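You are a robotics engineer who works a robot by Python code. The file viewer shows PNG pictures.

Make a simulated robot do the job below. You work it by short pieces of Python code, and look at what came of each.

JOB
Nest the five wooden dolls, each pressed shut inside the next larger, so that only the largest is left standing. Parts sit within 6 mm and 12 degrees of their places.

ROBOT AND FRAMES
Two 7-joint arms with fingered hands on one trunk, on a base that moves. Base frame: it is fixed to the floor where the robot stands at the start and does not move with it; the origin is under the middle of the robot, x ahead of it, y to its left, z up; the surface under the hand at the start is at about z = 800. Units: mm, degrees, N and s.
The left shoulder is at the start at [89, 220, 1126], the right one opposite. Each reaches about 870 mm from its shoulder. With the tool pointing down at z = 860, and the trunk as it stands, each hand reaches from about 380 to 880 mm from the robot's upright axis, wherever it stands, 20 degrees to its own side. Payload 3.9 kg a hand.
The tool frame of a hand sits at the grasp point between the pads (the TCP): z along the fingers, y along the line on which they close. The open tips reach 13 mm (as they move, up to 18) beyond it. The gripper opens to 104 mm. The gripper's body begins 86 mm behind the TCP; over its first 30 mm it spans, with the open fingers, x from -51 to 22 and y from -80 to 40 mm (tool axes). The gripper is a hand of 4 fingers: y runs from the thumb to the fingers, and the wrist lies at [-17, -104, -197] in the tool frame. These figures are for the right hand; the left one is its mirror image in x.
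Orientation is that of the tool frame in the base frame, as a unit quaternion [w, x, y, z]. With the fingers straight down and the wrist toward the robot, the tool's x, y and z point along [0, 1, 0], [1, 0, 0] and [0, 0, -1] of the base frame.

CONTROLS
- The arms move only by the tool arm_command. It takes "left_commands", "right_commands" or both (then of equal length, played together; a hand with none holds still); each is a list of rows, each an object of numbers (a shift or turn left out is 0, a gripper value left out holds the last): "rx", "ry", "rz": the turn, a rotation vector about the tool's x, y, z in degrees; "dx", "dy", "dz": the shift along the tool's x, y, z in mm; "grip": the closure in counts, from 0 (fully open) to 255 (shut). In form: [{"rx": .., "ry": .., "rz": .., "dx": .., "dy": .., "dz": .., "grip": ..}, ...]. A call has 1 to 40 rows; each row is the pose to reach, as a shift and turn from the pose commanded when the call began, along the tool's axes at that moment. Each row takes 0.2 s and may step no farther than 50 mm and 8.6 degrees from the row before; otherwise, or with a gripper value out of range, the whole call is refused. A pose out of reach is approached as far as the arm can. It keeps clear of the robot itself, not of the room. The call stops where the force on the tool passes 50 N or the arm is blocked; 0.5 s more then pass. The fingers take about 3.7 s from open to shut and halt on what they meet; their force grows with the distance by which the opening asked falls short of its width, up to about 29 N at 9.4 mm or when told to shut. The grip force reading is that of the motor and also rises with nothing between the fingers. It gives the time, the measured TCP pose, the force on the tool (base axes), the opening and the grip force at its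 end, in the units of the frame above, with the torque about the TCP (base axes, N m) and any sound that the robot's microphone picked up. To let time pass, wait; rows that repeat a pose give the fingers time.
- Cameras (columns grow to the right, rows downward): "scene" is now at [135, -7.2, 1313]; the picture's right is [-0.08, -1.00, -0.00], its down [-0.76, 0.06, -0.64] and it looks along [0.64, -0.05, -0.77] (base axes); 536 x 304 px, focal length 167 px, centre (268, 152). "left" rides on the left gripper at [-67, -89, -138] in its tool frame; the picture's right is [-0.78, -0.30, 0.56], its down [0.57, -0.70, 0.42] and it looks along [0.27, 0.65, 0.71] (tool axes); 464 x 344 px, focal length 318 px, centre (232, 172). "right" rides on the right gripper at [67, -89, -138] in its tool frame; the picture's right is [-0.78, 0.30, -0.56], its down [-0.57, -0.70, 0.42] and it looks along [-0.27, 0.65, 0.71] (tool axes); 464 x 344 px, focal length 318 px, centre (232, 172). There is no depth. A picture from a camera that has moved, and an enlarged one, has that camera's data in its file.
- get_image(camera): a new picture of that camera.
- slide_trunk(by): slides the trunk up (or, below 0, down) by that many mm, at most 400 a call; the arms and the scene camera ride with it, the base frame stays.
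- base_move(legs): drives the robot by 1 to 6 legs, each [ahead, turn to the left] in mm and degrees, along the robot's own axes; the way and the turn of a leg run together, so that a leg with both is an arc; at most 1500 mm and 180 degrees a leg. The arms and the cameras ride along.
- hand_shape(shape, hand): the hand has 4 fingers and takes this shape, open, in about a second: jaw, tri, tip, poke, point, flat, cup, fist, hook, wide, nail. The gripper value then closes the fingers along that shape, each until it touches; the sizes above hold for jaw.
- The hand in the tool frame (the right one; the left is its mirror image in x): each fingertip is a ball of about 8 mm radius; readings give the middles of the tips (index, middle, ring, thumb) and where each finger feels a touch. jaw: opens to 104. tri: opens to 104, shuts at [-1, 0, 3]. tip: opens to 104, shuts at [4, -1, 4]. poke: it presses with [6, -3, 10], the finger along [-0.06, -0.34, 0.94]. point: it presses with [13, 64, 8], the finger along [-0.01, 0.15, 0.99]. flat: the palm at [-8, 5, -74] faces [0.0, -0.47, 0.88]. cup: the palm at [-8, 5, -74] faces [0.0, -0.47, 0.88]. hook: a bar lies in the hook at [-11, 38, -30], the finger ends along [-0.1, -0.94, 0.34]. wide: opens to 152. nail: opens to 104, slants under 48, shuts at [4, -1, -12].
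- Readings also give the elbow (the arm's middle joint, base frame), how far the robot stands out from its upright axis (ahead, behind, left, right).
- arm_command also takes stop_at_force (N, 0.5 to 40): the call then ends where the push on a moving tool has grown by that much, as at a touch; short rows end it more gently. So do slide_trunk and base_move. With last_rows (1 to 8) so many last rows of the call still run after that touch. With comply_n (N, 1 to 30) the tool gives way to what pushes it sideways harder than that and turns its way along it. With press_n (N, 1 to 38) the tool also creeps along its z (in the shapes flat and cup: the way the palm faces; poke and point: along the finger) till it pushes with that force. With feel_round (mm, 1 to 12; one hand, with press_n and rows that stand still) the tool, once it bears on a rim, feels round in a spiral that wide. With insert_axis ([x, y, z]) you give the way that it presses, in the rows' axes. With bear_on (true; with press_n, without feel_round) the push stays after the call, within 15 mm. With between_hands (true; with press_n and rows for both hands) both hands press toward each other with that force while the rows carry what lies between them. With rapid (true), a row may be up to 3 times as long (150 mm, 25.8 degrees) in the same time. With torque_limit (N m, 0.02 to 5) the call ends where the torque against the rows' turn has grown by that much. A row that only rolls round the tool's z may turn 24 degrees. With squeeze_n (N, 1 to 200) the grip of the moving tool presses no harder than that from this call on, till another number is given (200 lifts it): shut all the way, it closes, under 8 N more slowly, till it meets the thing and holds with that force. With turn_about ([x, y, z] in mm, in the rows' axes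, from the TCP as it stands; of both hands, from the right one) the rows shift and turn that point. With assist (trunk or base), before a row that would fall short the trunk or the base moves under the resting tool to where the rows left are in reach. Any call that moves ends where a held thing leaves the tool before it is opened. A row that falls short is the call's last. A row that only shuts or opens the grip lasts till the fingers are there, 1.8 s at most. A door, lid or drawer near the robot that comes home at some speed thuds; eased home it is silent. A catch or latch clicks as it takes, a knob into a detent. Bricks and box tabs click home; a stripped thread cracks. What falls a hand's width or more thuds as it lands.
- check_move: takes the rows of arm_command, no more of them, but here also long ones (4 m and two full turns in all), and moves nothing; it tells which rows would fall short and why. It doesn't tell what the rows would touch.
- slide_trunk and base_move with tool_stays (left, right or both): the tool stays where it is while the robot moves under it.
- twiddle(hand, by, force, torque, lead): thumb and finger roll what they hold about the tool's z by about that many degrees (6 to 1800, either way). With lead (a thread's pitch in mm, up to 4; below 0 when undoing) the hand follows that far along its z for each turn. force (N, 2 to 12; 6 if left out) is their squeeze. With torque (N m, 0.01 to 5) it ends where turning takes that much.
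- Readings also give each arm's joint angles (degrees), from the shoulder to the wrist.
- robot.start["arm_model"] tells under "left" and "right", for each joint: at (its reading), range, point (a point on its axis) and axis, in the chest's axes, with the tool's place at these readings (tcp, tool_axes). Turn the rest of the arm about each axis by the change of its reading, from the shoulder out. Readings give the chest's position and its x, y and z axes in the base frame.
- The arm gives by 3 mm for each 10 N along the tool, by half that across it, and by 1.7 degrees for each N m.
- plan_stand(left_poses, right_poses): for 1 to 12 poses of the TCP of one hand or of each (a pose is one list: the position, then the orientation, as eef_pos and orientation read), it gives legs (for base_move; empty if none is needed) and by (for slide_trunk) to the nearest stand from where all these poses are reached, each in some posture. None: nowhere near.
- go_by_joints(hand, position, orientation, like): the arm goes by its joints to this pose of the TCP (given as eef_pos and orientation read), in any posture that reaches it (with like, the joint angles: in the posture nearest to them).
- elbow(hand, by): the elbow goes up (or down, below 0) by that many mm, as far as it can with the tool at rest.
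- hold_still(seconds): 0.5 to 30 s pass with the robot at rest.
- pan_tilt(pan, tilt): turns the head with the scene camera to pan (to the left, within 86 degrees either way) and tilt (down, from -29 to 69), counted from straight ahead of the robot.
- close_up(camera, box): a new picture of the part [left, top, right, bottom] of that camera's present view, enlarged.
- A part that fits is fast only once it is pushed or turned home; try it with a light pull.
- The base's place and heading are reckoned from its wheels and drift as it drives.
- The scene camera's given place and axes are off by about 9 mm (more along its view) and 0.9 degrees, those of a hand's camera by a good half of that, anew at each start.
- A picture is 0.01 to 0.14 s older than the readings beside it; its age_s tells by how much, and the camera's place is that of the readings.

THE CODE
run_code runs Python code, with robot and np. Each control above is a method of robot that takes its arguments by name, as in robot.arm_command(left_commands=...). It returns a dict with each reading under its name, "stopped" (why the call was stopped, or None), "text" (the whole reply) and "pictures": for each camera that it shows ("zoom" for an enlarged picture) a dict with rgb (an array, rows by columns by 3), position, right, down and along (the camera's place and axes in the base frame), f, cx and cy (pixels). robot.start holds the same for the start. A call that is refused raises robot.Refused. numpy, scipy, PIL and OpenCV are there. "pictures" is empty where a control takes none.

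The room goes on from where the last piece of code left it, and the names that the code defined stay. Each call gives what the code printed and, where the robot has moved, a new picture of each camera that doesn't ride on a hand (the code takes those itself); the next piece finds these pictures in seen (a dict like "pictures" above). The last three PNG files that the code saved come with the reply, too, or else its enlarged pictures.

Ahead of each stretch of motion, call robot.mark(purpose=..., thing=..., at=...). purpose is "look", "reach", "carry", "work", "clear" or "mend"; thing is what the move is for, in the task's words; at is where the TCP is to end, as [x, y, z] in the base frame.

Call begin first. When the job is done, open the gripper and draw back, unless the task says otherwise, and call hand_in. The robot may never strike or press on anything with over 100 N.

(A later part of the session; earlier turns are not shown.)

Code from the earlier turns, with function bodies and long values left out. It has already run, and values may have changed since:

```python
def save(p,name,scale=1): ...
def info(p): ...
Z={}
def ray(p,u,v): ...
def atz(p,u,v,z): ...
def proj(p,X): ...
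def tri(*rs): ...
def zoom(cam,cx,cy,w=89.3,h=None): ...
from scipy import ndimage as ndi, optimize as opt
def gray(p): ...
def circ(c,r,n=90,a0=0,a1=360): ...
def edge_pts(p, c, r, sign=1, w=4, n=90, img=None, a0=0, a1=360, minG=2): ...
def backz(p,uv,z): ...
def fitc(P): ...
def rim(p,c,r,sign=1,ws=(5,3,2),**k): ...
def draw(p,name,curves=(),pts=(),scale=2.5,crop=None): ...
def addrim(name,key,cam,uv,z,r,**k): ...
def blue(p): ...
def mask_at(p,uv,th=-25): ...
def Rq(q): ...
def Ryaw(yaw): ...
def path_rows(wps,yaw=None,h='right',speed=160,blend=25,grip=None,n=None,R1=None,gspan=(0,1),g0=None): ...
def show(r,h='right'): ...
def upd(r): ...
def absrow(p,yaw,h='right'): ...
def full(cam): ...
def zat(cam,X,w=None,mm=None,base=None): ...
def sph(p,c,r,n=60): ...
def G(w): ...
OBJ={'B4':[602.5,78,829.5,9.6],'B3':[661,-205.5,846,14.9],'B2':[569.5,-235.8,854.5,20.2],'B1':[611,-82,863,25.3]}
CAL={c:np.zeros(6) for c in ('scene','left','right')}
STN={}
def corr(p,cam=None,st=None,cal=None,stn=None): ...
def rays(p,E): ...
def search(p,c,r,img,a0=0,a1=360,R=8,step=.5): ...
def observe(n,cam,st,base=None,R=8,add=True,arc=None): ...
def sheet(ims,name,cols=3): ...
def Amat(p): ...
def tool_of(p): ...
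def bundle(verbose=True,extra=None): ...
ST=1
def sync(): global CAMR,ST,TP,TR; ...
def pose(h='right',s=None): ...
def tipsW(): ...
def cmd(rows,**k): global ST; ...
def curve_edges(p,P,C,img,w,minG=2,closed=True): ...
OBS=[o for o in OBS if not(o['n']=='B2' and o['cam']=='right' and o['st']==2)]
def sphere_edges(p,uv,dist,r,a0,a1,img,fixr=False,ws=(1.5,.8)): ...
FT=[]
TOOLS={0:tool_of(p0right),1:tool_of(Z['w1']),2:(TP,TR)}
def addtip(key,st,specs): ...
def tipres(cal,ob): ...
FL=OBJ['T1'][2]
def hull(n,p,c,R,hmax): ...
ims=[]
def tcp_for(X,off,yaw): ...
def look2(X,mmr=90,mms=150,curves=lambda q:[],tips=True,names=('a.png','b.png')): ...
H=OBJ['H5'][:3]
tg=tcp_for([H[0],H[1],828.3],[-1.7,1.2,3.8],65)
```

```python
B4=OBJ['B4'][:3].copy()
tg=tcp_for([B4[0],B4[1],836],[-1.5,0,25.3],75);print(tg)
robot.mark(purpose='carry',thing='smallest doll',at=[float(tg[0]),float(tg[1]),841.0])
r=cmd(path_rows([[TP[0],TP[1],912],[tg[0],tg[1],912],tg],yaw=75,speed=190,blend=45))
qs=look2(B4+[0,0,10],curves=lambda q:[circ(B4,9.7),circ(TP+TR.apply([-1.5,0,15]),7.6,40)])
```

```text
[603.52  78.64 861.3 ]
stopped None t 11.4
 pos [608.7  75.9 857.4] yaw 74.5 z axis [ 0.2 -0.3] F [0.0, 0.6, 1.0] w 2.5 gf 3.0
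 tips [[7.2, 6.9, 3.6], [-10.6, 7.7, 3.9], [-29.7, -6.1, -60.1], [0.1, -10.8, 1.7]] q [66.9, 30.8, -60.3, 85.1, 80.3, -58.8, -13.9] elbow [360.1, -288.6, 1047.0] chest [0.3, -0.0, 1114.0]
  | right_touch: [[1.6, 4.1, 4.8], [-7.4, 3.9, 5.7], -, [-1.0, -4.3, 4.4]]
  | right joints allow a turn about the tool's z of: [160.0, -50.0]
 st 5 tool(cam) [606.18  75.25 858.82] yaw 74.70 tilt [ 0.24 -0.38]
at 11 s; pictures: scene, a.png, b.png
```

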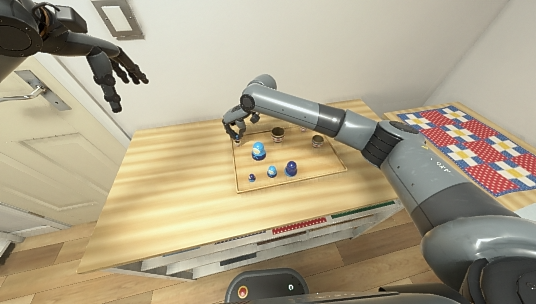

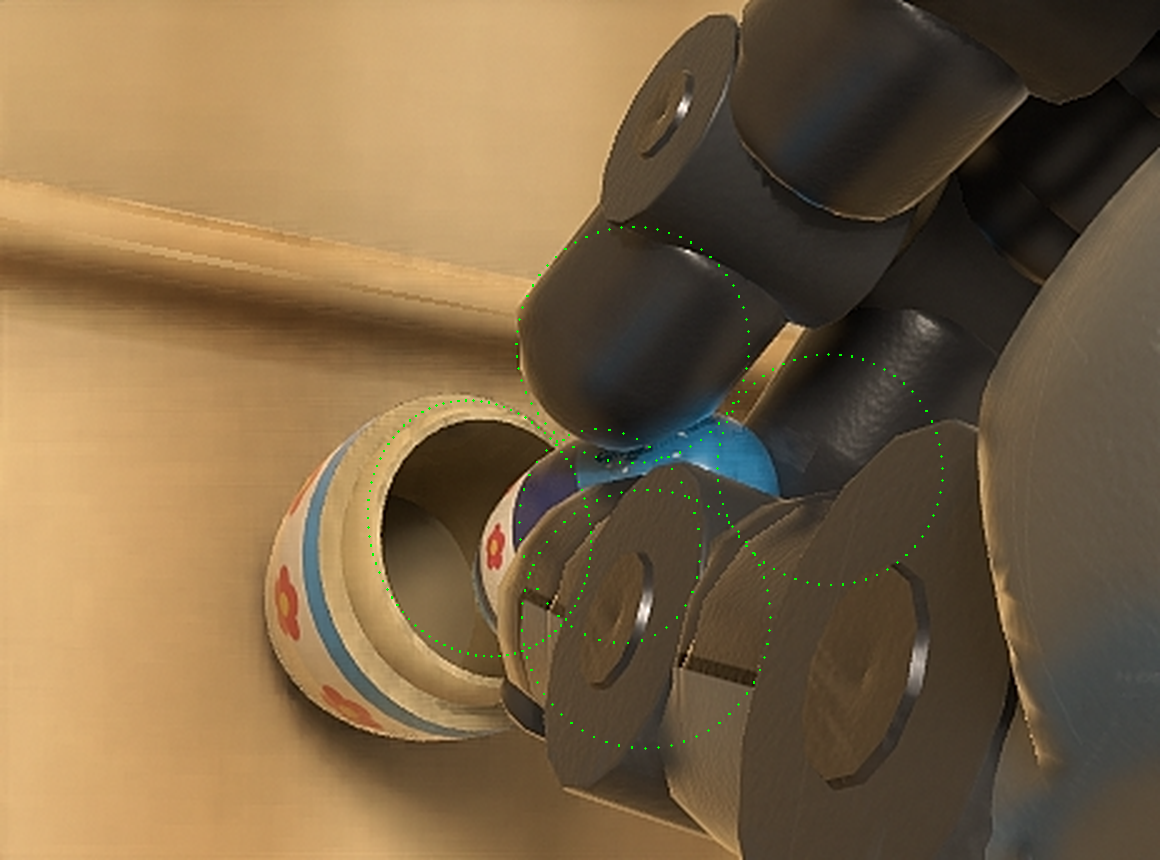

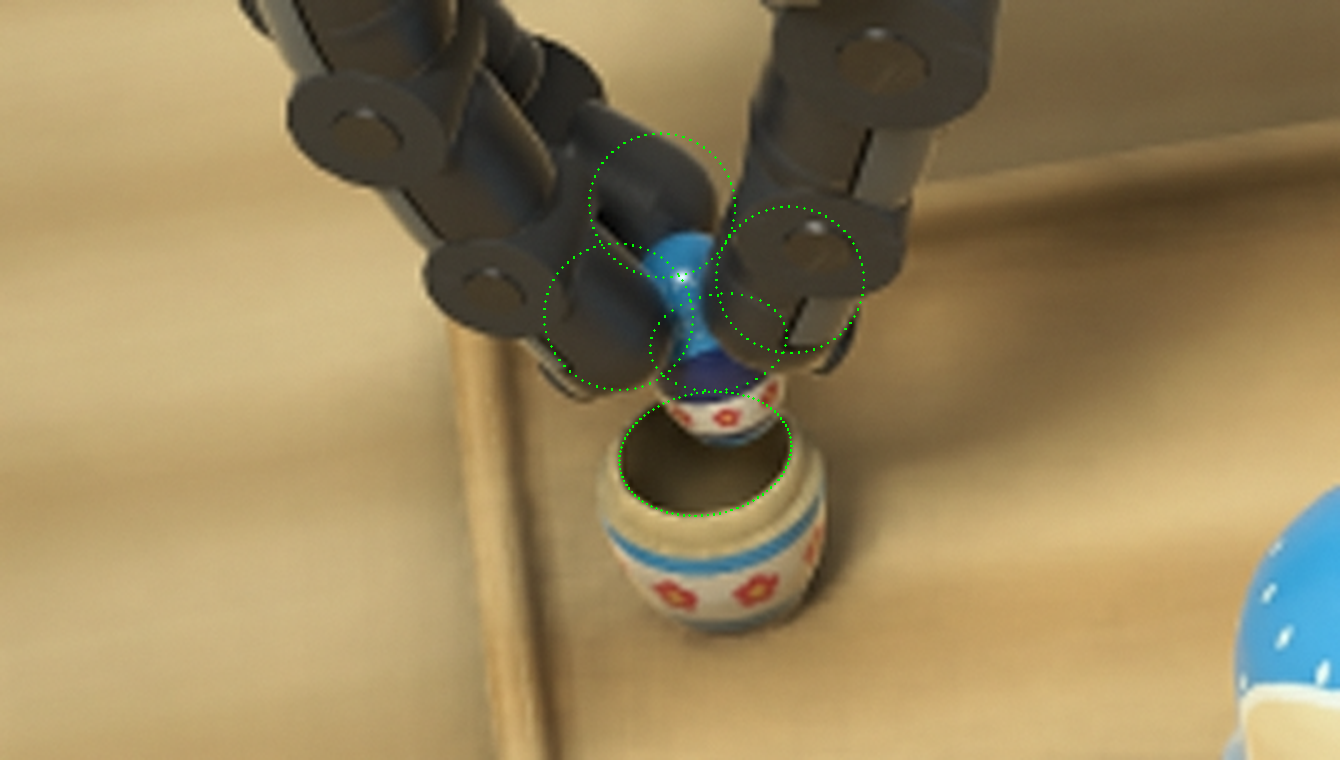

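```python
def az_of(q,c): return np.degrees(np.arctan2(q['position'][1]-c[1],q['position'][0]-c[0]))
def fit_circle(q,c,r,img,arc=(-70,70),R=4,fixr=False):
    az=az_of(q,c);k=dict(a0=az+arc[0],a1=az+arc[1])
    c1=search(q,c,r,img,R=R,**k) if R else np.array(c,float);s=q['f']/np.linalg.norm(c-q['position'])
    return rim(q,c1,r,ws=(max(2.5,s*.9),max(2,s*.5)),img=img,**k)
qr,qs_=qs
c,r_,E,qq=fit_circle(qr,B4,9.68,gray(qr),arc=(-190,0));print('rim by hand cam',c,r_,qq,c-B4)
c2,r2,E2,qq=fit_circle(qs_,B4,9.68,gray(qs_),arc=(-110,100));print('rim by scene',c2,r2,qq,c2-B4)
dl=c2-c;print('delta',dl)
qr2=dict(qr);qr2['position']=qr['position']+dl
Hh=TP+dl+TR.apply([-2,.6,4])
h1,_,E3=sphere_edges(qs_,(692/2.5,282/2.5),np.linalg.norm(Hh-qs_['position']),5.4,-150,-70,-blue(qs_),fixr=True)
h2,_,E4=sphere_edges(qr2,(697/2.5,490/2.5),np.linalg.norm(Hh-qr2['position']),5.4,-70,0,-blue(qr2),fixr=True)
print('head',tri(ray(qs_,*proj(qs_,h1)),ray(qr2,*proj(qr2,h2))),Hh)
base=TP+dl+TR.apply([-1.3,-.8,25.3]);print('base guess',base)
cv=[circ(base,5.2,40),circ(base+[0,0,9],7.6,40)]
draw(qr2,'a.png',pts=[E,E4],curves=cv);draw(qs_,'b.png',pts=[E2,E3],curves=cv+[sph(qs_,t+dl,8) for t in tipsW()[[0,1,3]]],scale=5,crop=(180,60,400,280))
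```

```text
rim by hand cam [606.31  77.05 828.87] 9.730483140986248 (np.int64(80), 82, 0.03) [ 1.34 -1.2   0.  ]
rim by scene [605.08  78.38 828.87] 9.698458504570327 (np.int64(90), 90, 0.04) [0.11 0.13 0.  ]
delta [-1.23  1.33  0.  ]
head (array([606.96,  76.59, 854.08]), [0.1, 0.1]) [607.05  76.6  854.82]
base guess [606.09  75.3  833.53]
at 11 s; pictures: a.png, b.png
```

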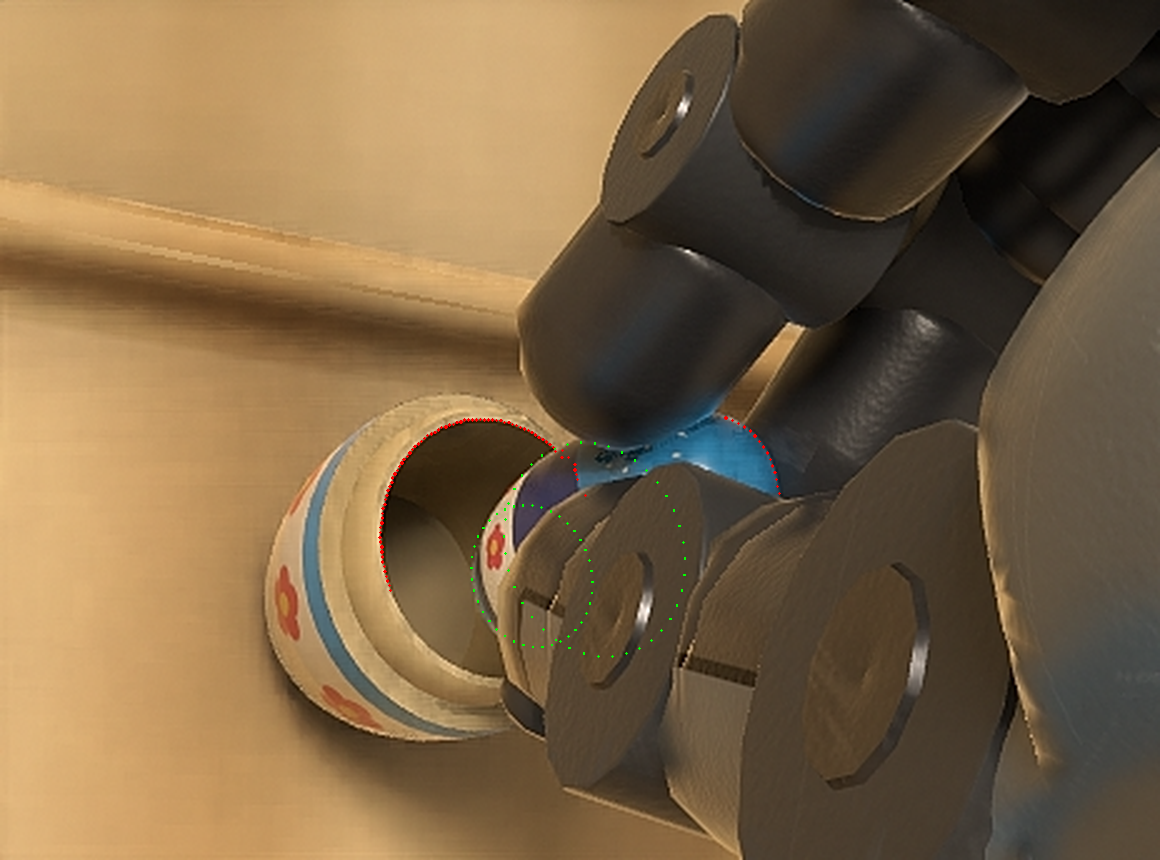

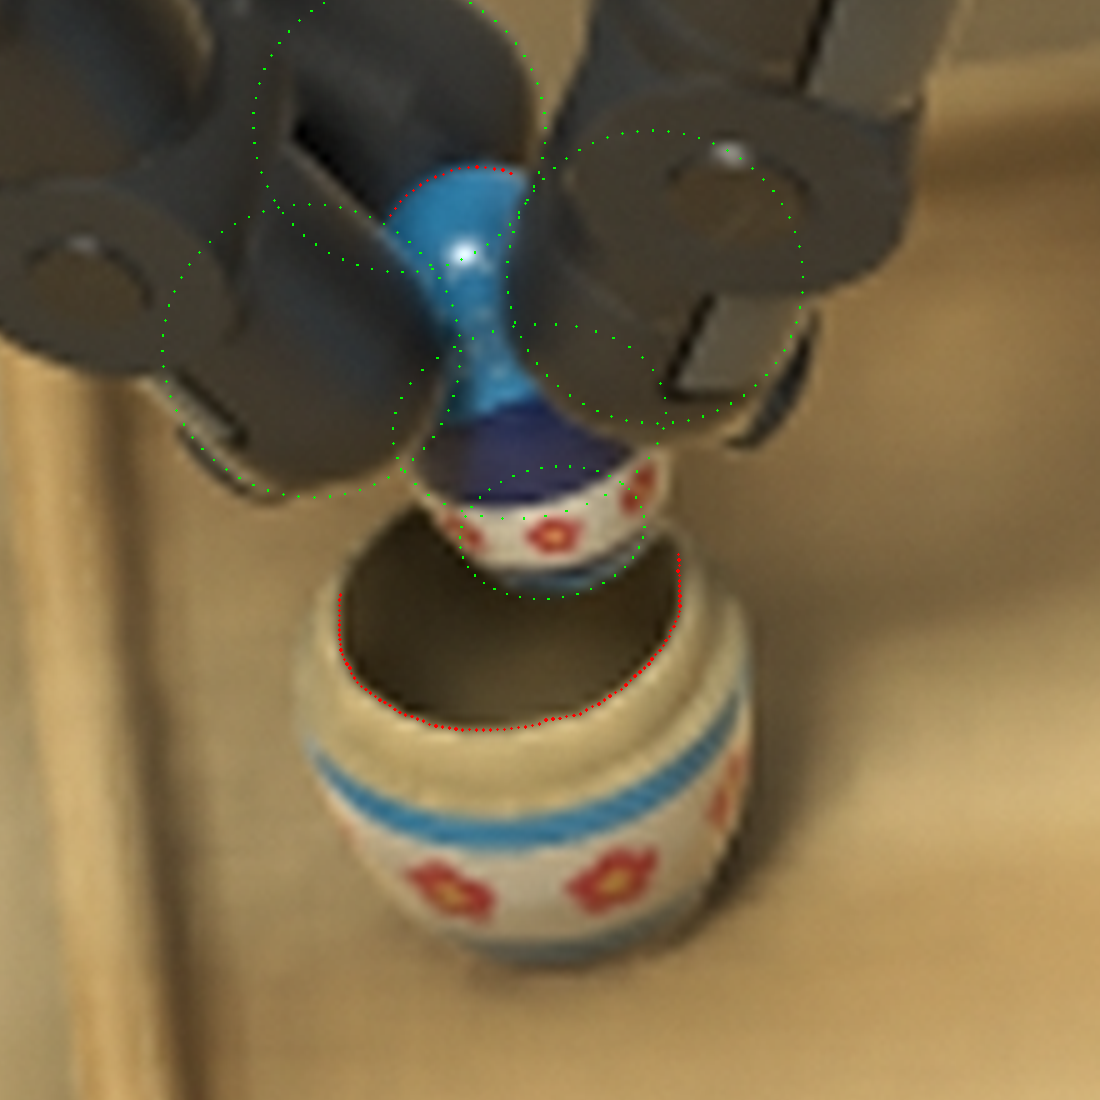

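```python
p0=TP.copy()
r=cmd(path_rows([p0+[-1.3,2.9,-4],p0+[-1.3,2.9,-17]],speed=25,blend=3),stop_at_force=3)
qs=look2(B4+[0,0,5],curves=lambda q:[circ(B4,9.7)],tips=False)
```

```text
stopped None t 12.9
 pos [607.2  81.  842.9] yaw 74.6 z axis [ 0.4 -0.3] F [-0.4, -0.7, -0.6] w 2.6 gf 3.8
 tips [[7.2, 6.9, 3.6], [-10.6, 7.7, 3.9], [-29.3, -6.0, -60.8], [0.0, -10.9, 2.9]] q [65.9, 29.8, -61.1, 84.3, 79.1, -57.6, -14.2] elbow [358.2, -284.4, 1038.3] chest [0.2, -0.2, 1114.0]
  | right_touch: [[2.3, 3.1, 3.9], [-6.6, 4.1, 5.1], -, [-1.1, -4.4, 4.5]]
  | right joints allow a turn about the tool's z of: [150.0, -50.0]
 st 6 tool(cam) [604.18  79.85 843.45] yaw 74.62 tilt [ 0.28 -0.33]
at 13 s; pictures: scene, a.png, b.png
```

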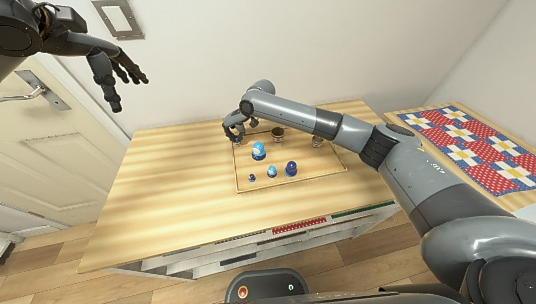

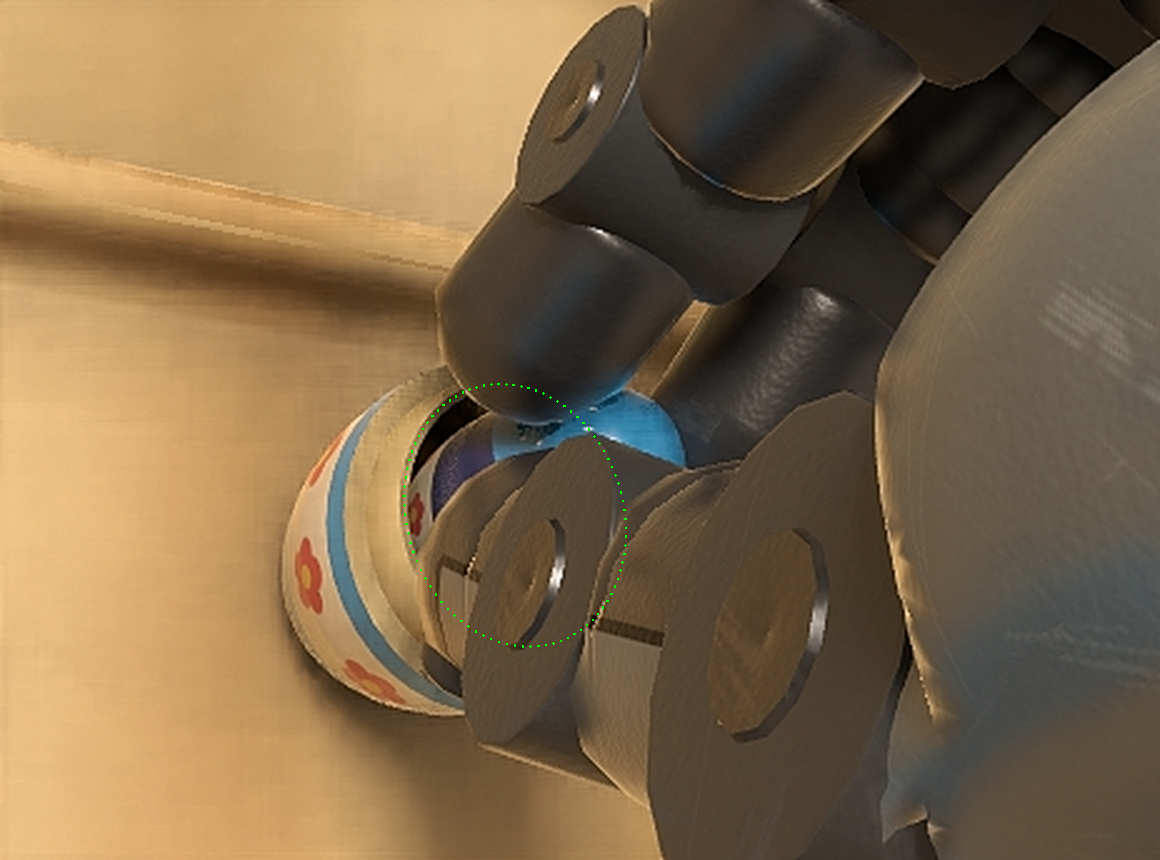

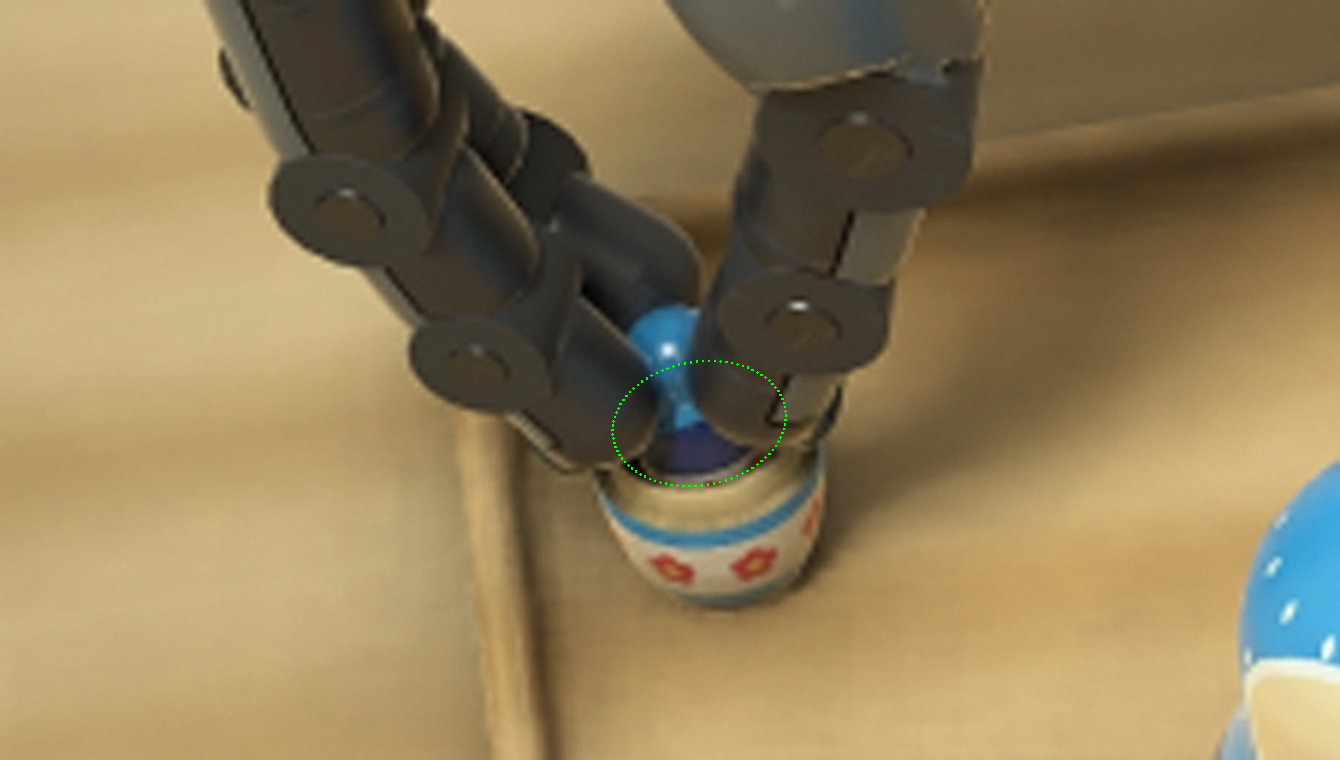

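```python
robot.mark(purpose='clear',thing='smallest doll',at=[604,79,870])
r=cmd([dict(grip=G(12)),dict(grip=G(20)),dict(dz=-3,grip=G(28)),dict(dz=-12,grip=G(34)),dict(dz=-22),dict(dz=-28)])
qs=look2(B4+[0,0,0],curves=lambda q:[circ(B4,9.7)],tips=False)
```

```text
stopped None t 15.6
 pos [605.   79.3 870.9] yaw 74.5 z axis [-0.2 -0.3] F [-0.1, -0.5, 0.2] w 32.3 gf 0.0
 tips [[9.5, 23.9, 3.3], [-11.2, 25.4, 4.2], [-30.1, -6.6, -54.4], [0.6, -26.6, 3.0]] q [67.6, 30.7, -59.3, 85.5, 80.6, -60.2, -13.0] elbow [362.2, -289.0, 1044.8] chest [0.2, -0.2, 1114.0]
  | right joints allow a turn about the tool's z of: [160.0, -50.0]
 st 7 tool(cam) [603.85  79.94 871.65] yaw 74.72 tilt [-0.02 -0.27]
at 16 s; pictures: scene, a.png, b.png
```

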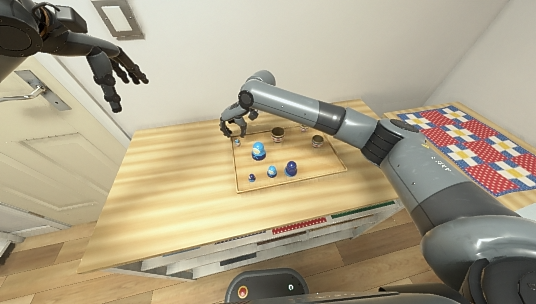

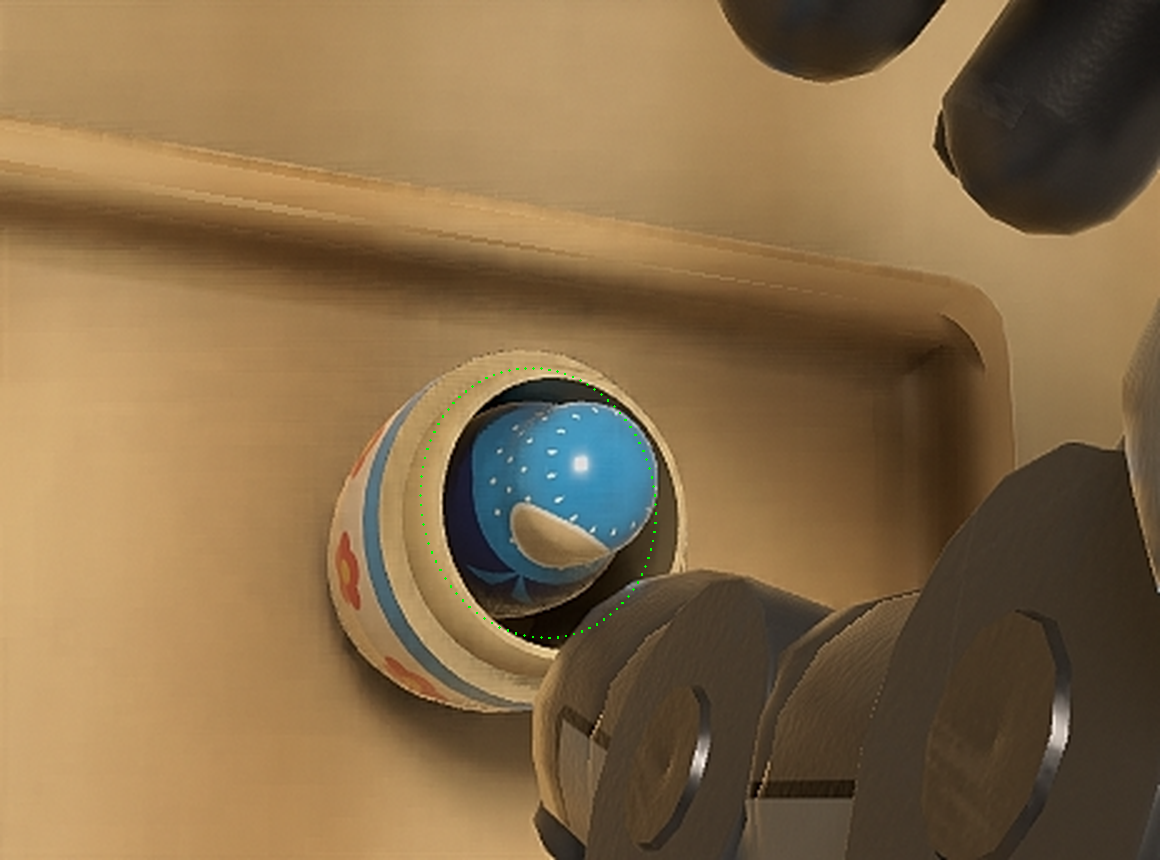

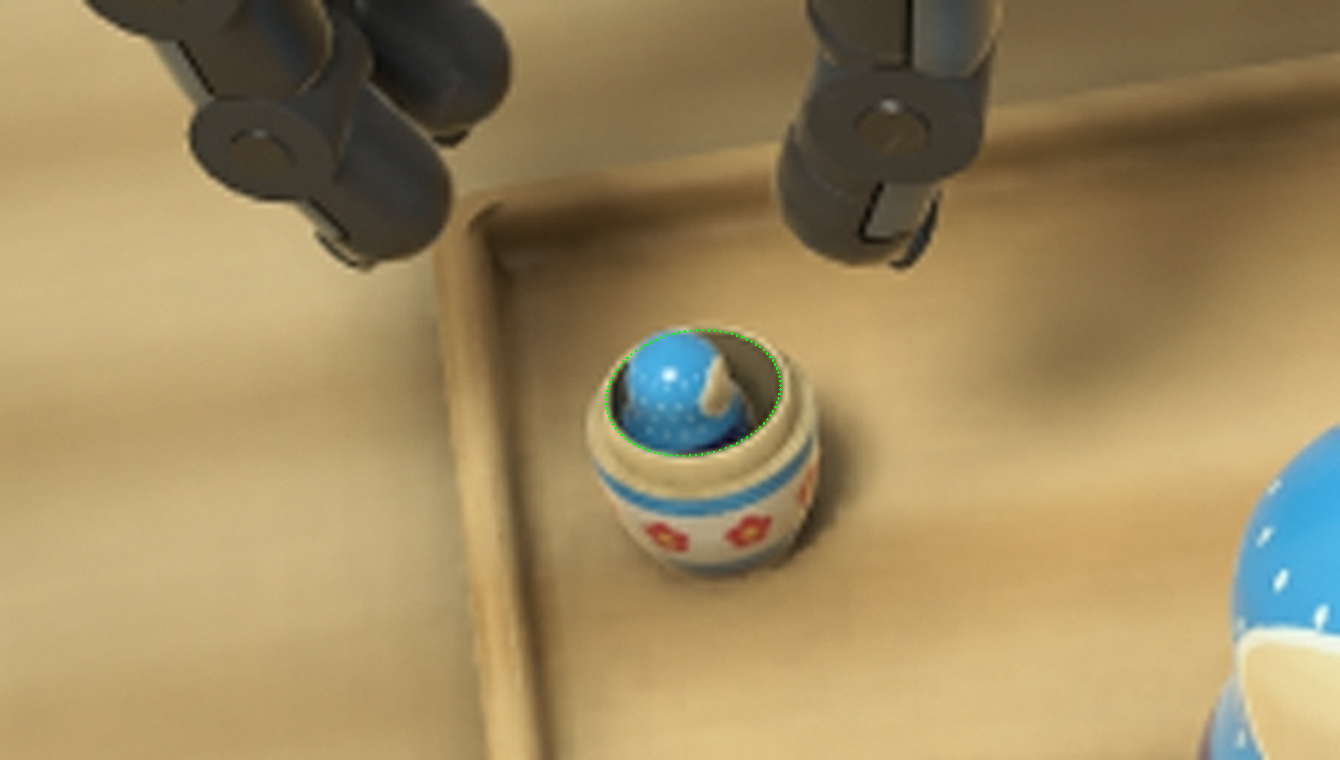

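```python
def bundle(verbose=False):
    names=sorted({o['n'] for o in OBS});cams=['scene','left','right']
    sts=sorted({(o['cam'],o['st']) for o in OBS}|{('right',f['st']) for f in FT})
    x0=np.concatenate([CAL[c] for c in cams]+[OBJ[n] for n in names]+[STN.get(s,np.zeros(6)) for s in sts])
    def unpack(x):
        cal={c:x[6*i:6*i+6] for i,c in enumerate(cams)};k=18
        ob={n:x[k+4*i:k+4*i+4] for i,n in enumerate(names)};k+=4*len(names)
        return cal,ob,{s:x[k+6*i:k+6*i+6] for i,s in enumerate(sts)}
    def res(x,det=False):
        cal,ob,stn=unpack(x);R=[]
        for o in OBS:
            q=corr(o['p'],o['cam'],o['st'],cal,stn);E=o['E'][::max(1,len(o['E'])//15)];c=ob[o['n']]
            O,D=rays(q,E)
            if o['kind']=='circ':
                P=O+D*((c[2]-O[2])/D[:,2])[:,None];e=np.linalg.norm(P[:,:2]-c[:2],axis=1)-c[3]
            else: e=np.linalg.norm(np.cross(c[:3]-O,D),axis=1)-c[3]
            sg=(.25 if o['cam']=='scene' else .12)*(1 if o['n'][0]=='B' else 2)
            if det: print('  ',o['n'],o['cam'],o['st'],'mean %.2f rms %.2f'%(e.mean(),np.sqrt((e**2).mean())))
            R.append((e-.6*e.mean())/sg)
        for c in cams: R.append(cal[c]/(np.array([5,5,8,.55,.55,.55])*(1 if c=='scene' else .55)))
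        for s in sts: R.append(stn[s]/(np.array([.1,.1,.1,.015,.015,.015]) if s[0]=='scene' else np.array([.9,.9,.9,.1,.1,.1])))
        zt=np.array([ob[n][2] for n in names if n in('T1','T2','T3','T4')]);R.append((zt-zt.mean())/.05)
        for f in FT:
            X=f['X']
            if f['cam']=='scene': X=X+stn[('right',f['st'])][:3]
            q=corr(f['p'],f['cam'],None,cal,{});z=(X-q['position'])@q['along']
            e=(proj(q,X)-f['uv'])*z/q['f'];R.append(e/.7)
            if det: print('  tip',f['key'],f['i'],e)
        return np.concatenate(R)
    s=opt.least_squares(res,x0,loss='soft_l1',f_scale=2,x_scale='jac',max_nfev=8)
    cal,ob,stn=unpack(s.x);sd=np.sqrt(np.diag(np.linalg.pinv(s.jac.T@s.jac)));c2,o2,_=unpack(sd)
    CAL.update(cal);OBJ.update(ob);STN.update(stn)
    if verbose: res(s.x,True)
    print('cost',s.cost)
    for c in cams: print(c,cal[c],'+-',c2[c])
    for n in names: print(n,ob[n],'+-',o2[n])
    for k in sts:
        if k[0]=='right': print(k,stn[k])
OBS.append(dict(n='B4',p=Z['right5'],cam='right',st=5,E=E[:-3],kind='circ'))
c,r_,E7,qq=fit_circle(qs[0],B4,9.68,gray(qs[0]),arc=(-120,50));print(c-B4,r_,qq)
OBS.append(dict(n='B4',p=Z['right7'],cam='right',st=7,E=E7,kind='circ'))
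ims=[draw(qs[0],None,pts=[E7],scale=1.2)]
TOOLS[3]=tool_of(Z['right3']);TOOLS[7]=(TP,TR)
addtip('scene3',3,[(0,(472,425),-30,100),(1,(516,292),-40,70),(3,(922,490),90,220)])
addtip('scene7',7,[(0,(378,188),-30,100),(1,(438,65),-40,70),(3,(853,190),80,190)])
p=Z['right3'];c,r_,E3,=sphere_edges(p,(558/2.5,493/2.5),np.linalg.norm(H-p['position']),5.6,-100,50,-blue(p))
OBS.append(dict(n='H5',p=p,cam='right',st=3,E=E3,kind='sph'))
ims.append(draw(CAMR,None,scale=1.2))
sheet(ims,'a.png',2)
import time;t0=time.time();bundle();print(time.time()-t0)
```

```text
[ 1.95 -0.33  0.  ] 9.813247261205202 (np.int64(90), 90, 0.02)
scene3 0 [ 2.68  1.09 -0.45] 21
scene3 1 [ 2.43  2.51 -0.42] 21
scene3 3 [ 2.41  1.17 -0.67] 27
scene7 0 [1.63 2.46 0.68] 25
scene7 1 [2.55 2.66 0.96] 22
scene7 3 [1.59 2.46 0.46] 23
cost 102.10325868584047
scene [ 4.07 -2.15  0.36 -0.03 -0.55 -0.2 ] +- [1.87 1.19 1.27 0.11 0.16 0.12]
left [ 0.56 -1.65  0.67  0.15  0.07 -0.08] +- [2.01 2.05 2.96 0.26 0.25 0.3 ]
right [ 1.58 -2.89 10.96 -0.12 -0.09 -0.4 ] +- [0.43 0.58 0.72 0.13 0.12 0.13]
B1 [622.26 -85.24 854.86  25.72] +- [0.78 0.48 0.82 0.09]
B2 [ 580.01 -238.68  844.91   20.49] +- [1.51 0.87 1.72 0.11]
B3 [ 672.01 -207.63  836.45   15.03] +- [1.98 0.91 1.89 0.1 ]
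B4 [605.01  78.22 828.87   9.63] +- [0.9  0.69 0.93 0.05]
H5 [ 515.86 -168.56  827.95    5.41] +- [0.67 0.49 0.9  0.13]
T1 [547.11  -3.81 807.02  28.82] +- [0.73 0.55 0.93 0.17]
T2 [ 461.97 -115.04  807.01   23.49] +- [0.62 0.53 0.93 0.15]
T3 [457.97 -47.22 807.01  17.97] +- [0.65 0.57 0.93 0.16]
T4 [441.    23.95 807.01  12.74] +- [0.72 0.68 0.93 0.18]
('right', 0) [-0.01 -0.01 -0.05 -0.    0.   -0.  ]
('right', 1) [ 0.02  0.02  0.1   0.01 -0.01  0.03]
('right', 2) [-0.   -0.01 -0.07 -0.    0.   -0.03]
('right', 3) [ 0.13 -0.02  0.29  0.01 -0.03 -0.  ]
('right', 5) [-0.56  0.44 -0.16  0.07  0.1   0.68]
('right', 7) [-1.16  0.13 -0.13  0.03  0.13  0.12]
1.220928430557251
at 16 s; pictures: a.png
```

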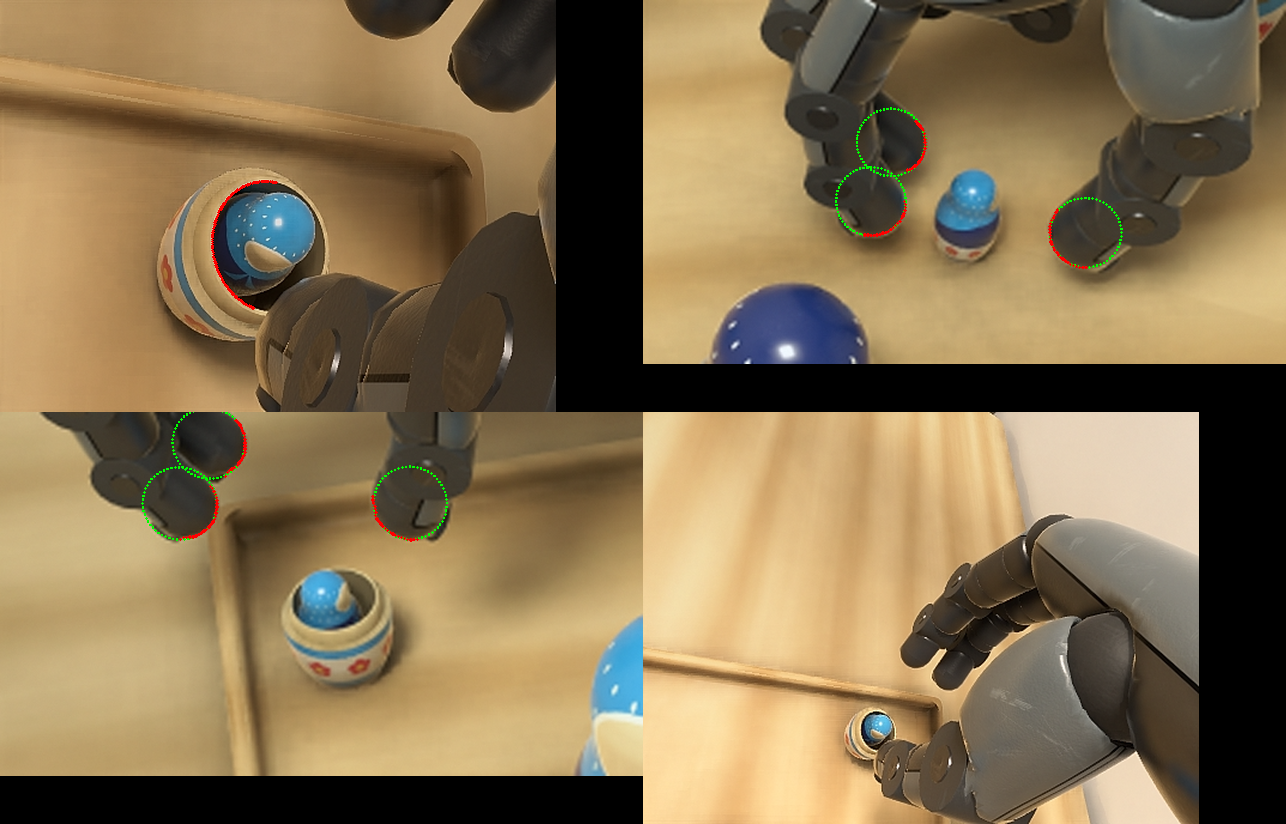

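```python
_ls=opt.least_squares
class _O:
    @staticmethod
    def least_squares(f,x0,**k):
        if k.get('max_nfev')==8:
            x0=_ls(f,x0,method='lm').x;k['max_nfev']=40
        return _ls(f,x0,**k)
opt=_O
bundle(True)
```

```text
B4 scene 0 mean -0.10 rms 0.15
   B1 scene 0 mean -0.05 rms 0.11
   B2 scene 0 mean -0.05 rms 0.16
   B3 scene 0 mean -0.06 rms 0.15
   B4 left 0 mean -0.01 rms 0.06
   B2 right 0 mean 0.02 rms 0.05
   B3 right 0 mean 0.02 rms 0.06
   T1 scene 0 mean -0.03 rms 0.10
   T2 scene 0 mean -0.07 rms 0.10
   T3 scene 0 mean -0.02 rms 0.06
   T4 scene 0 mean -0.06 rms 0.09
   B1 right 1 mean 0.03 rms 0.04
   B4 right 1 mean 0.04 rms 0.05
   T1 right 1 mean 0.02 rms 0.04
   T2 right 1 mean 0.02 rms 0.06
   B1 scene 1 mean -0.05 rms 0.10
   B2 scene 1 mean -0.05 rms 0.13
   B3 scene 1 mean -0.02 rms 0.15
   B4 scene 1 mean -0.08 rms 0.14
   T1 scene 1 mean -0.08 rms 0.10
   T2 scene 1 mean 0.08 rms 0.09
   T3 scene 1 mean 0.05 rms 0.12
   T4 scene 1 mean -0.17 rms 0.21
   T1 right 2 mean 0.01 rms 0.04
   T2 right 2 mean -0.01 rms 0.04
   T3 right 2 mean -0.03 rms 0.08
   T4 right 2 mean 0.07 rms 0.08
   B4 right 2 mean -0.00 rms 0.02
   B1 scene 2 mean -0.02 rms 0.10
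   B4 scene 2 mean -0.11 rms 0.17
   T1 scene 2 mean -0.02 rms 0.05
   T2 scene 2 mean -0.07 rms 0.08
   T3 scene 2 mean 0.07 rms 0.14
   T4 scene 2 mean -0.09 rms 0.10
   H5 right 2 mean 0.04 rms 0.05
   H5 right 1 mean -0.01 rms 0.05
   H5 scene 2 mean -0.22 rms 0.23
   B4 right 5 mean -0.01 rms 0.12
   B4 right 7 mean 0.04 rms 0.05
   H5 right 3 mean 0.02 rms 0.03
  tip f1 0 [-0.29  0.21]
  tip f1 1 [-0.28 -0.23]
  tip f5 0 [-0.02 -0.48]
  tip f5 1 [0.82 0.13]
  tip f5 3 [1.09 0.33]
  tip f6 0 [-0.03  0.37]
  tip f6 1 [ 0.06 -0.43]
  tip f6 3 [-0.09  0.46]
  tip f4 0 [-0.28  0.06]
  tip f4 1 [ 0.29 -0.48]
  tip f4 3 [-0.11  0.59]
  tip f2 0 [-0.42  0.77]
  tip f2 1 [-0.22  0.36]
  tip f2 3 [ 0.97 -2.04]
  tip scene3 0 [-0.31  0.67]
  tip scene3 1 [ 0.08 -0.8 ]
  tip scene3 3 [0.03 0.65]
  tip scene7 0 [0.3  0.09]
  tip scene7 1 [-0.57 -0.17]
  tip scene7 3 [0.3  0.11]
cost 55.142636523415376
scene [ 3.19 -3.3   0.69 -0.1  -0.47 -0.05] +- [1.82 1.17 1.25 0.1  0.15 0.11]
left [ 0.15 -2.2   0.5   0.2   0.03 -0.09] +- [2.   2.11 2.94 0.27 0.24 0.3 ]
right [ 1.31 -2.75 11.84 -0.18  0.03 -0.23] +- [0.42 0.56 0.71 0.13 0.11 0.12]
B1 [623.46 -85.6  854.02  25.76] +- [0.75 0.46 0.82 0.09]
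B2 [ 580.64 -239.11  844.04   20.49] +- [1.51 0.87 1.73 0.11]
B3 [ 672.87 -208.33  835.44   15.04] +- [1.99 0.9  1.91 0.1 ]
B4 [606.73  78.23 827.99   9.73] +- [0.83 0.66 0.92 0.05]
H5 [ 516.5  -168.71  827.07    5.45] +- [0.67 0.49 0.89 0.13]
T1 [548.47  -3.83 806.15  28.88] +- [0.69 0.53 0.92 0.17]
T2 [ 462.76 -114.96  806.15   23.49] +- [0.61 0.52 0.92 0.15]
T3 [459.03 -47.02 806.15  17.97] +- [0.61 0.56 0.92 0.16]
T4 [442.36  24.34 806.15  12.76] +- [0.65 0.66 0.92 0.18]
('right', 0) [-0.2   0.14 -0.44 -0.    0.01  0.  ]
('right', 1) [-0.03 -0.14  0.46 -0.04  0.01  0.05]
('right', 2) [ 0.04 -0.27 -0.26  0.01  0.01 -0.07]
('right', 3) [ 0.4  -0.3   0.37  0.    0.01  0.  ]
('right', 5) [-0.14  0.68  0.18  0.02  0.    0.01]
('right', 7) [-0.3   0.17 -0.43 -0.01  0.02  0.01]
at 16 s; pictures: none, as the robot has not moved
```

```python
FL=OBJ['T1'][2];B4=OBJ['B4'][:3].copy()
T4=OBJ['T4'][:3].copy()
tg=tcp_for(T4+[0,0,18],[-1.4,.6,3.6],68);print(tg)
robot.mark(purpose='reach',thing='top of the second smallest doll',at=[float(v) for v in tg])
r=cmd(path_rows([[570,75,890],[tg[0],tg[1],886],tg+[0,0,1]],yaw=68,speed=160,blend=35))
def top_by_hand(n,q,z=None,arc=(-75,20),R=3,c=None):
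    c0=np.array(OBJ[n][:3]) if c is None else np.array(c,float)
    if z is not None: c0[2]=z
    c,r_,E,qq=fit_circle(q,c0,OBJ[n][3],-blue(q),arc=arc,R=R);print(n,'seen at',c,'r %.2f'%r_,qq,'in tool',TR.inv().apply(c-TP));return c,r_,E
qs=look2(T4+[0,0,12],curves=lambda q:[circ(T4,12.76)])
print('in tool',TR.inv().apply(T4+[0,0,18]-TP));_=top_by_hand('T4',qs[0])
```

```text
[440.83  24.31 827.75]
stopped None t 18.1
 pos [442.7  23.1 828.1] yaw 68.0 z axis [0.2 0.2] F [0.0, 0.6, 0.6] w 32.3 gf 0.1
 tips [[9.5, 23.9, 3.3], [-11.2, 25.4, 4.2], [-30.1, -6.6, -54.4], [0.6, -26.6, 3.0]] q [47.8, 51.9, -63.5, 128.9, 55.0, -56.7, 16.4] elbow [282.0, -406.3, 1009.5] chest [0.2, -0.3, 1114.2]
  | right joints allow a turn about the tool's z of: [90.0, -200.0]
 st 8 tool(cam) [440.67  23.21 829.13] yaw 68.03 tilt [0.18 0.23]
in tool [-1.14  1.65  4.99]
T4 seen at [442.05  24.11 806.15] r 12.66 (np.int64(83), 90, 0.02) in tool [-0.91  1.24 22.99]
at 18 s; pictures: scene, a.png, b.png
```

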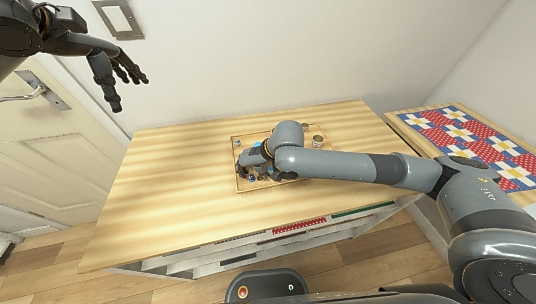

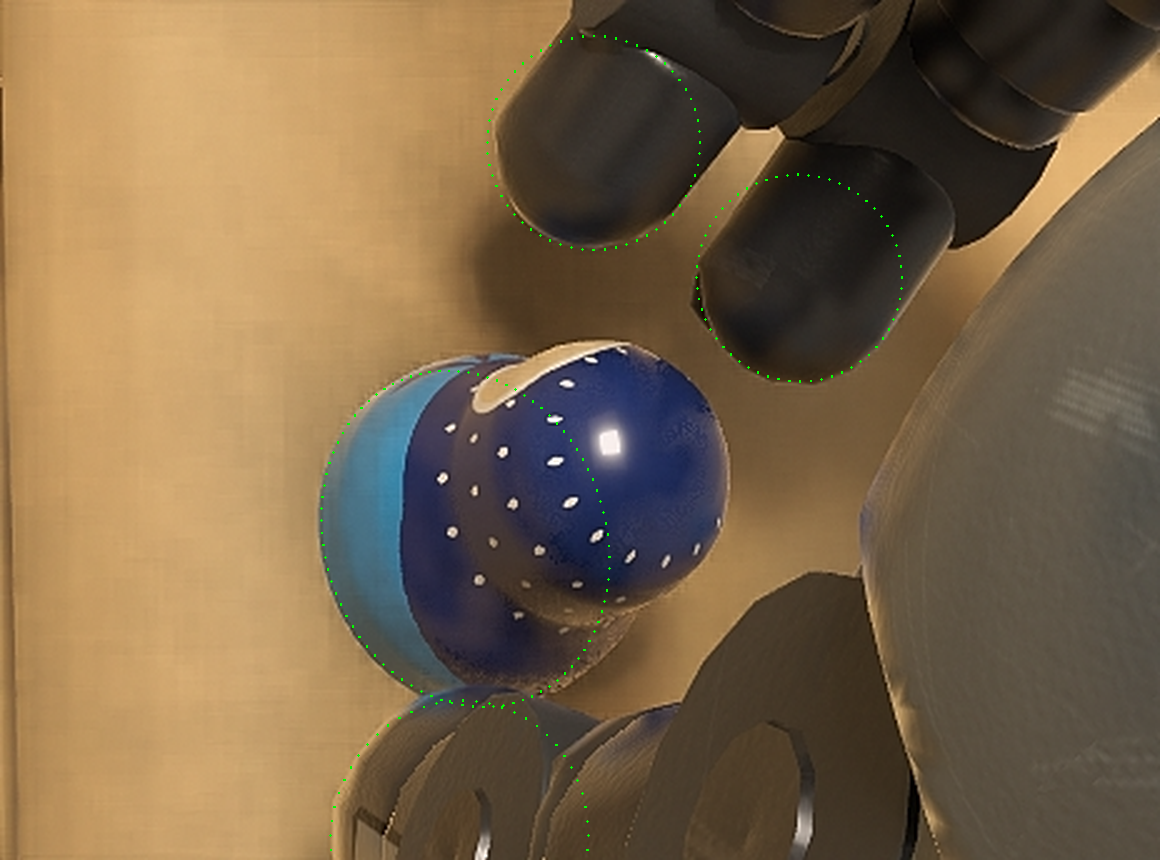

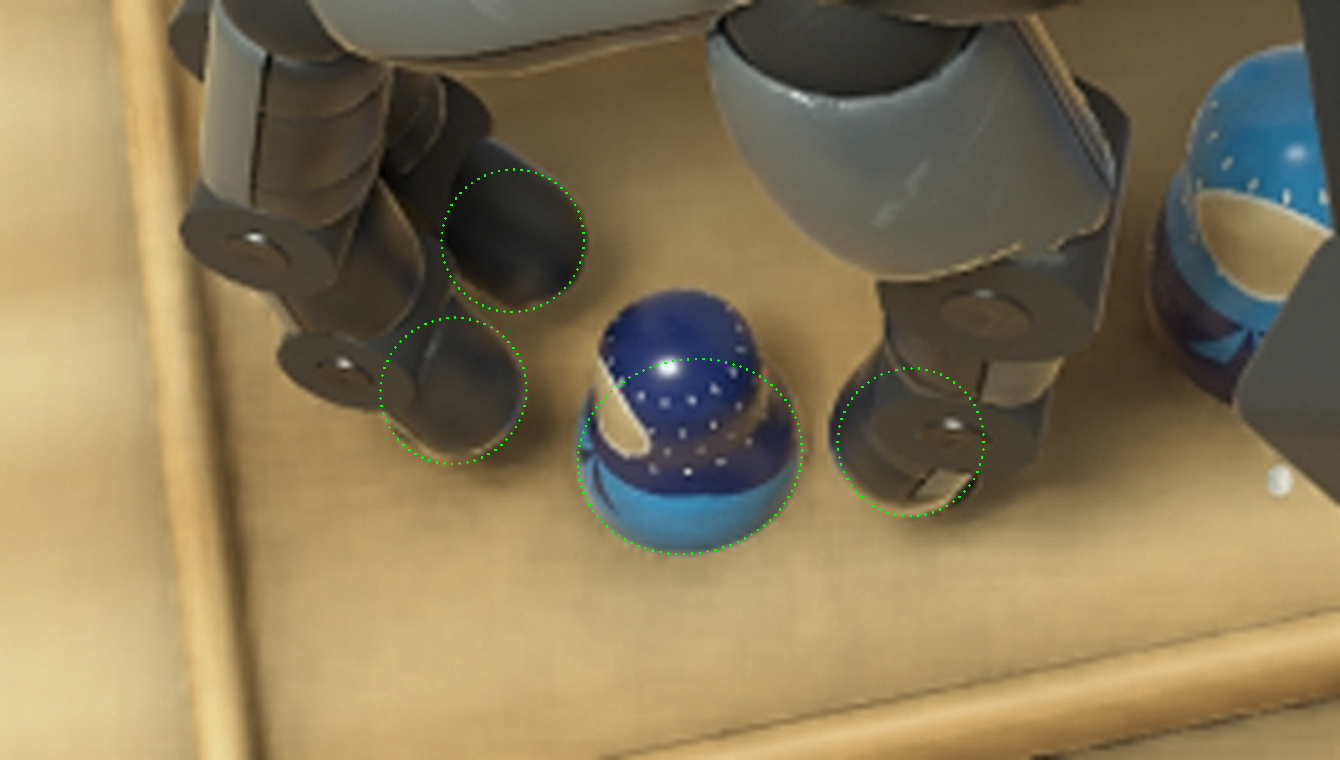

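```python
d=dict(dx=.3,dy=.7,dz=1.8)
r=cmd([dict(d,grip=G(26)),dict(d,grip=255)],squeeze_n=14)
qs=look2(T4+[0,0,12],curves=lambda q:[circ(T4,12.76)])
_=top_by_hand('T4',qs[0],arc=(-60,0));_=top_by_hand('T4',qs[1],arc=(-50,50))
```

```text
stopped None t 20.2
 pos [442.9  25.1 828. ] yaw 68.0 z axis [0.3 0.2] F [-0.4, -0.4, 0.6] w 10.9 gf 14.3
 tips [[8.0, 10.4, 3.9], [-11.3, 12.5, 4.4], [-30.0, -6.6, -59.9], [0.1, -14.8, 1.9]] q [47.7, 51.6, -63.7, 128.6, 54.6, -56.6, 16.5] elbow [281.4, -402.3, 1008.6] chest [0.1, -0.2, 1114.2]
  | right_touch: [[5.1, 6.3, 4.1], [-8.7, 7.7, 5.8], -, [-0.4, -9.0, 2.9]]
  | right joints allow a turn about the tool's z of: [90.0, -200.0]
 st 9 tool(cam) [441.65  23.51 827.47] yaw 68.06 tilt [0.31 0.25]
T4 seen at [443.63  22.75 806.15] r 13.33 (np.int64(90), 90, 0.02) in tool [-2.05 -0.1  21.33]
T4 seen at [442.61  23.39 806.15] r 13.00 (np.int64(90), 90, 0.03) in tool [-0.86  0.11 21.33]
at 20 s; pictures: scene, a.png, b.png
```

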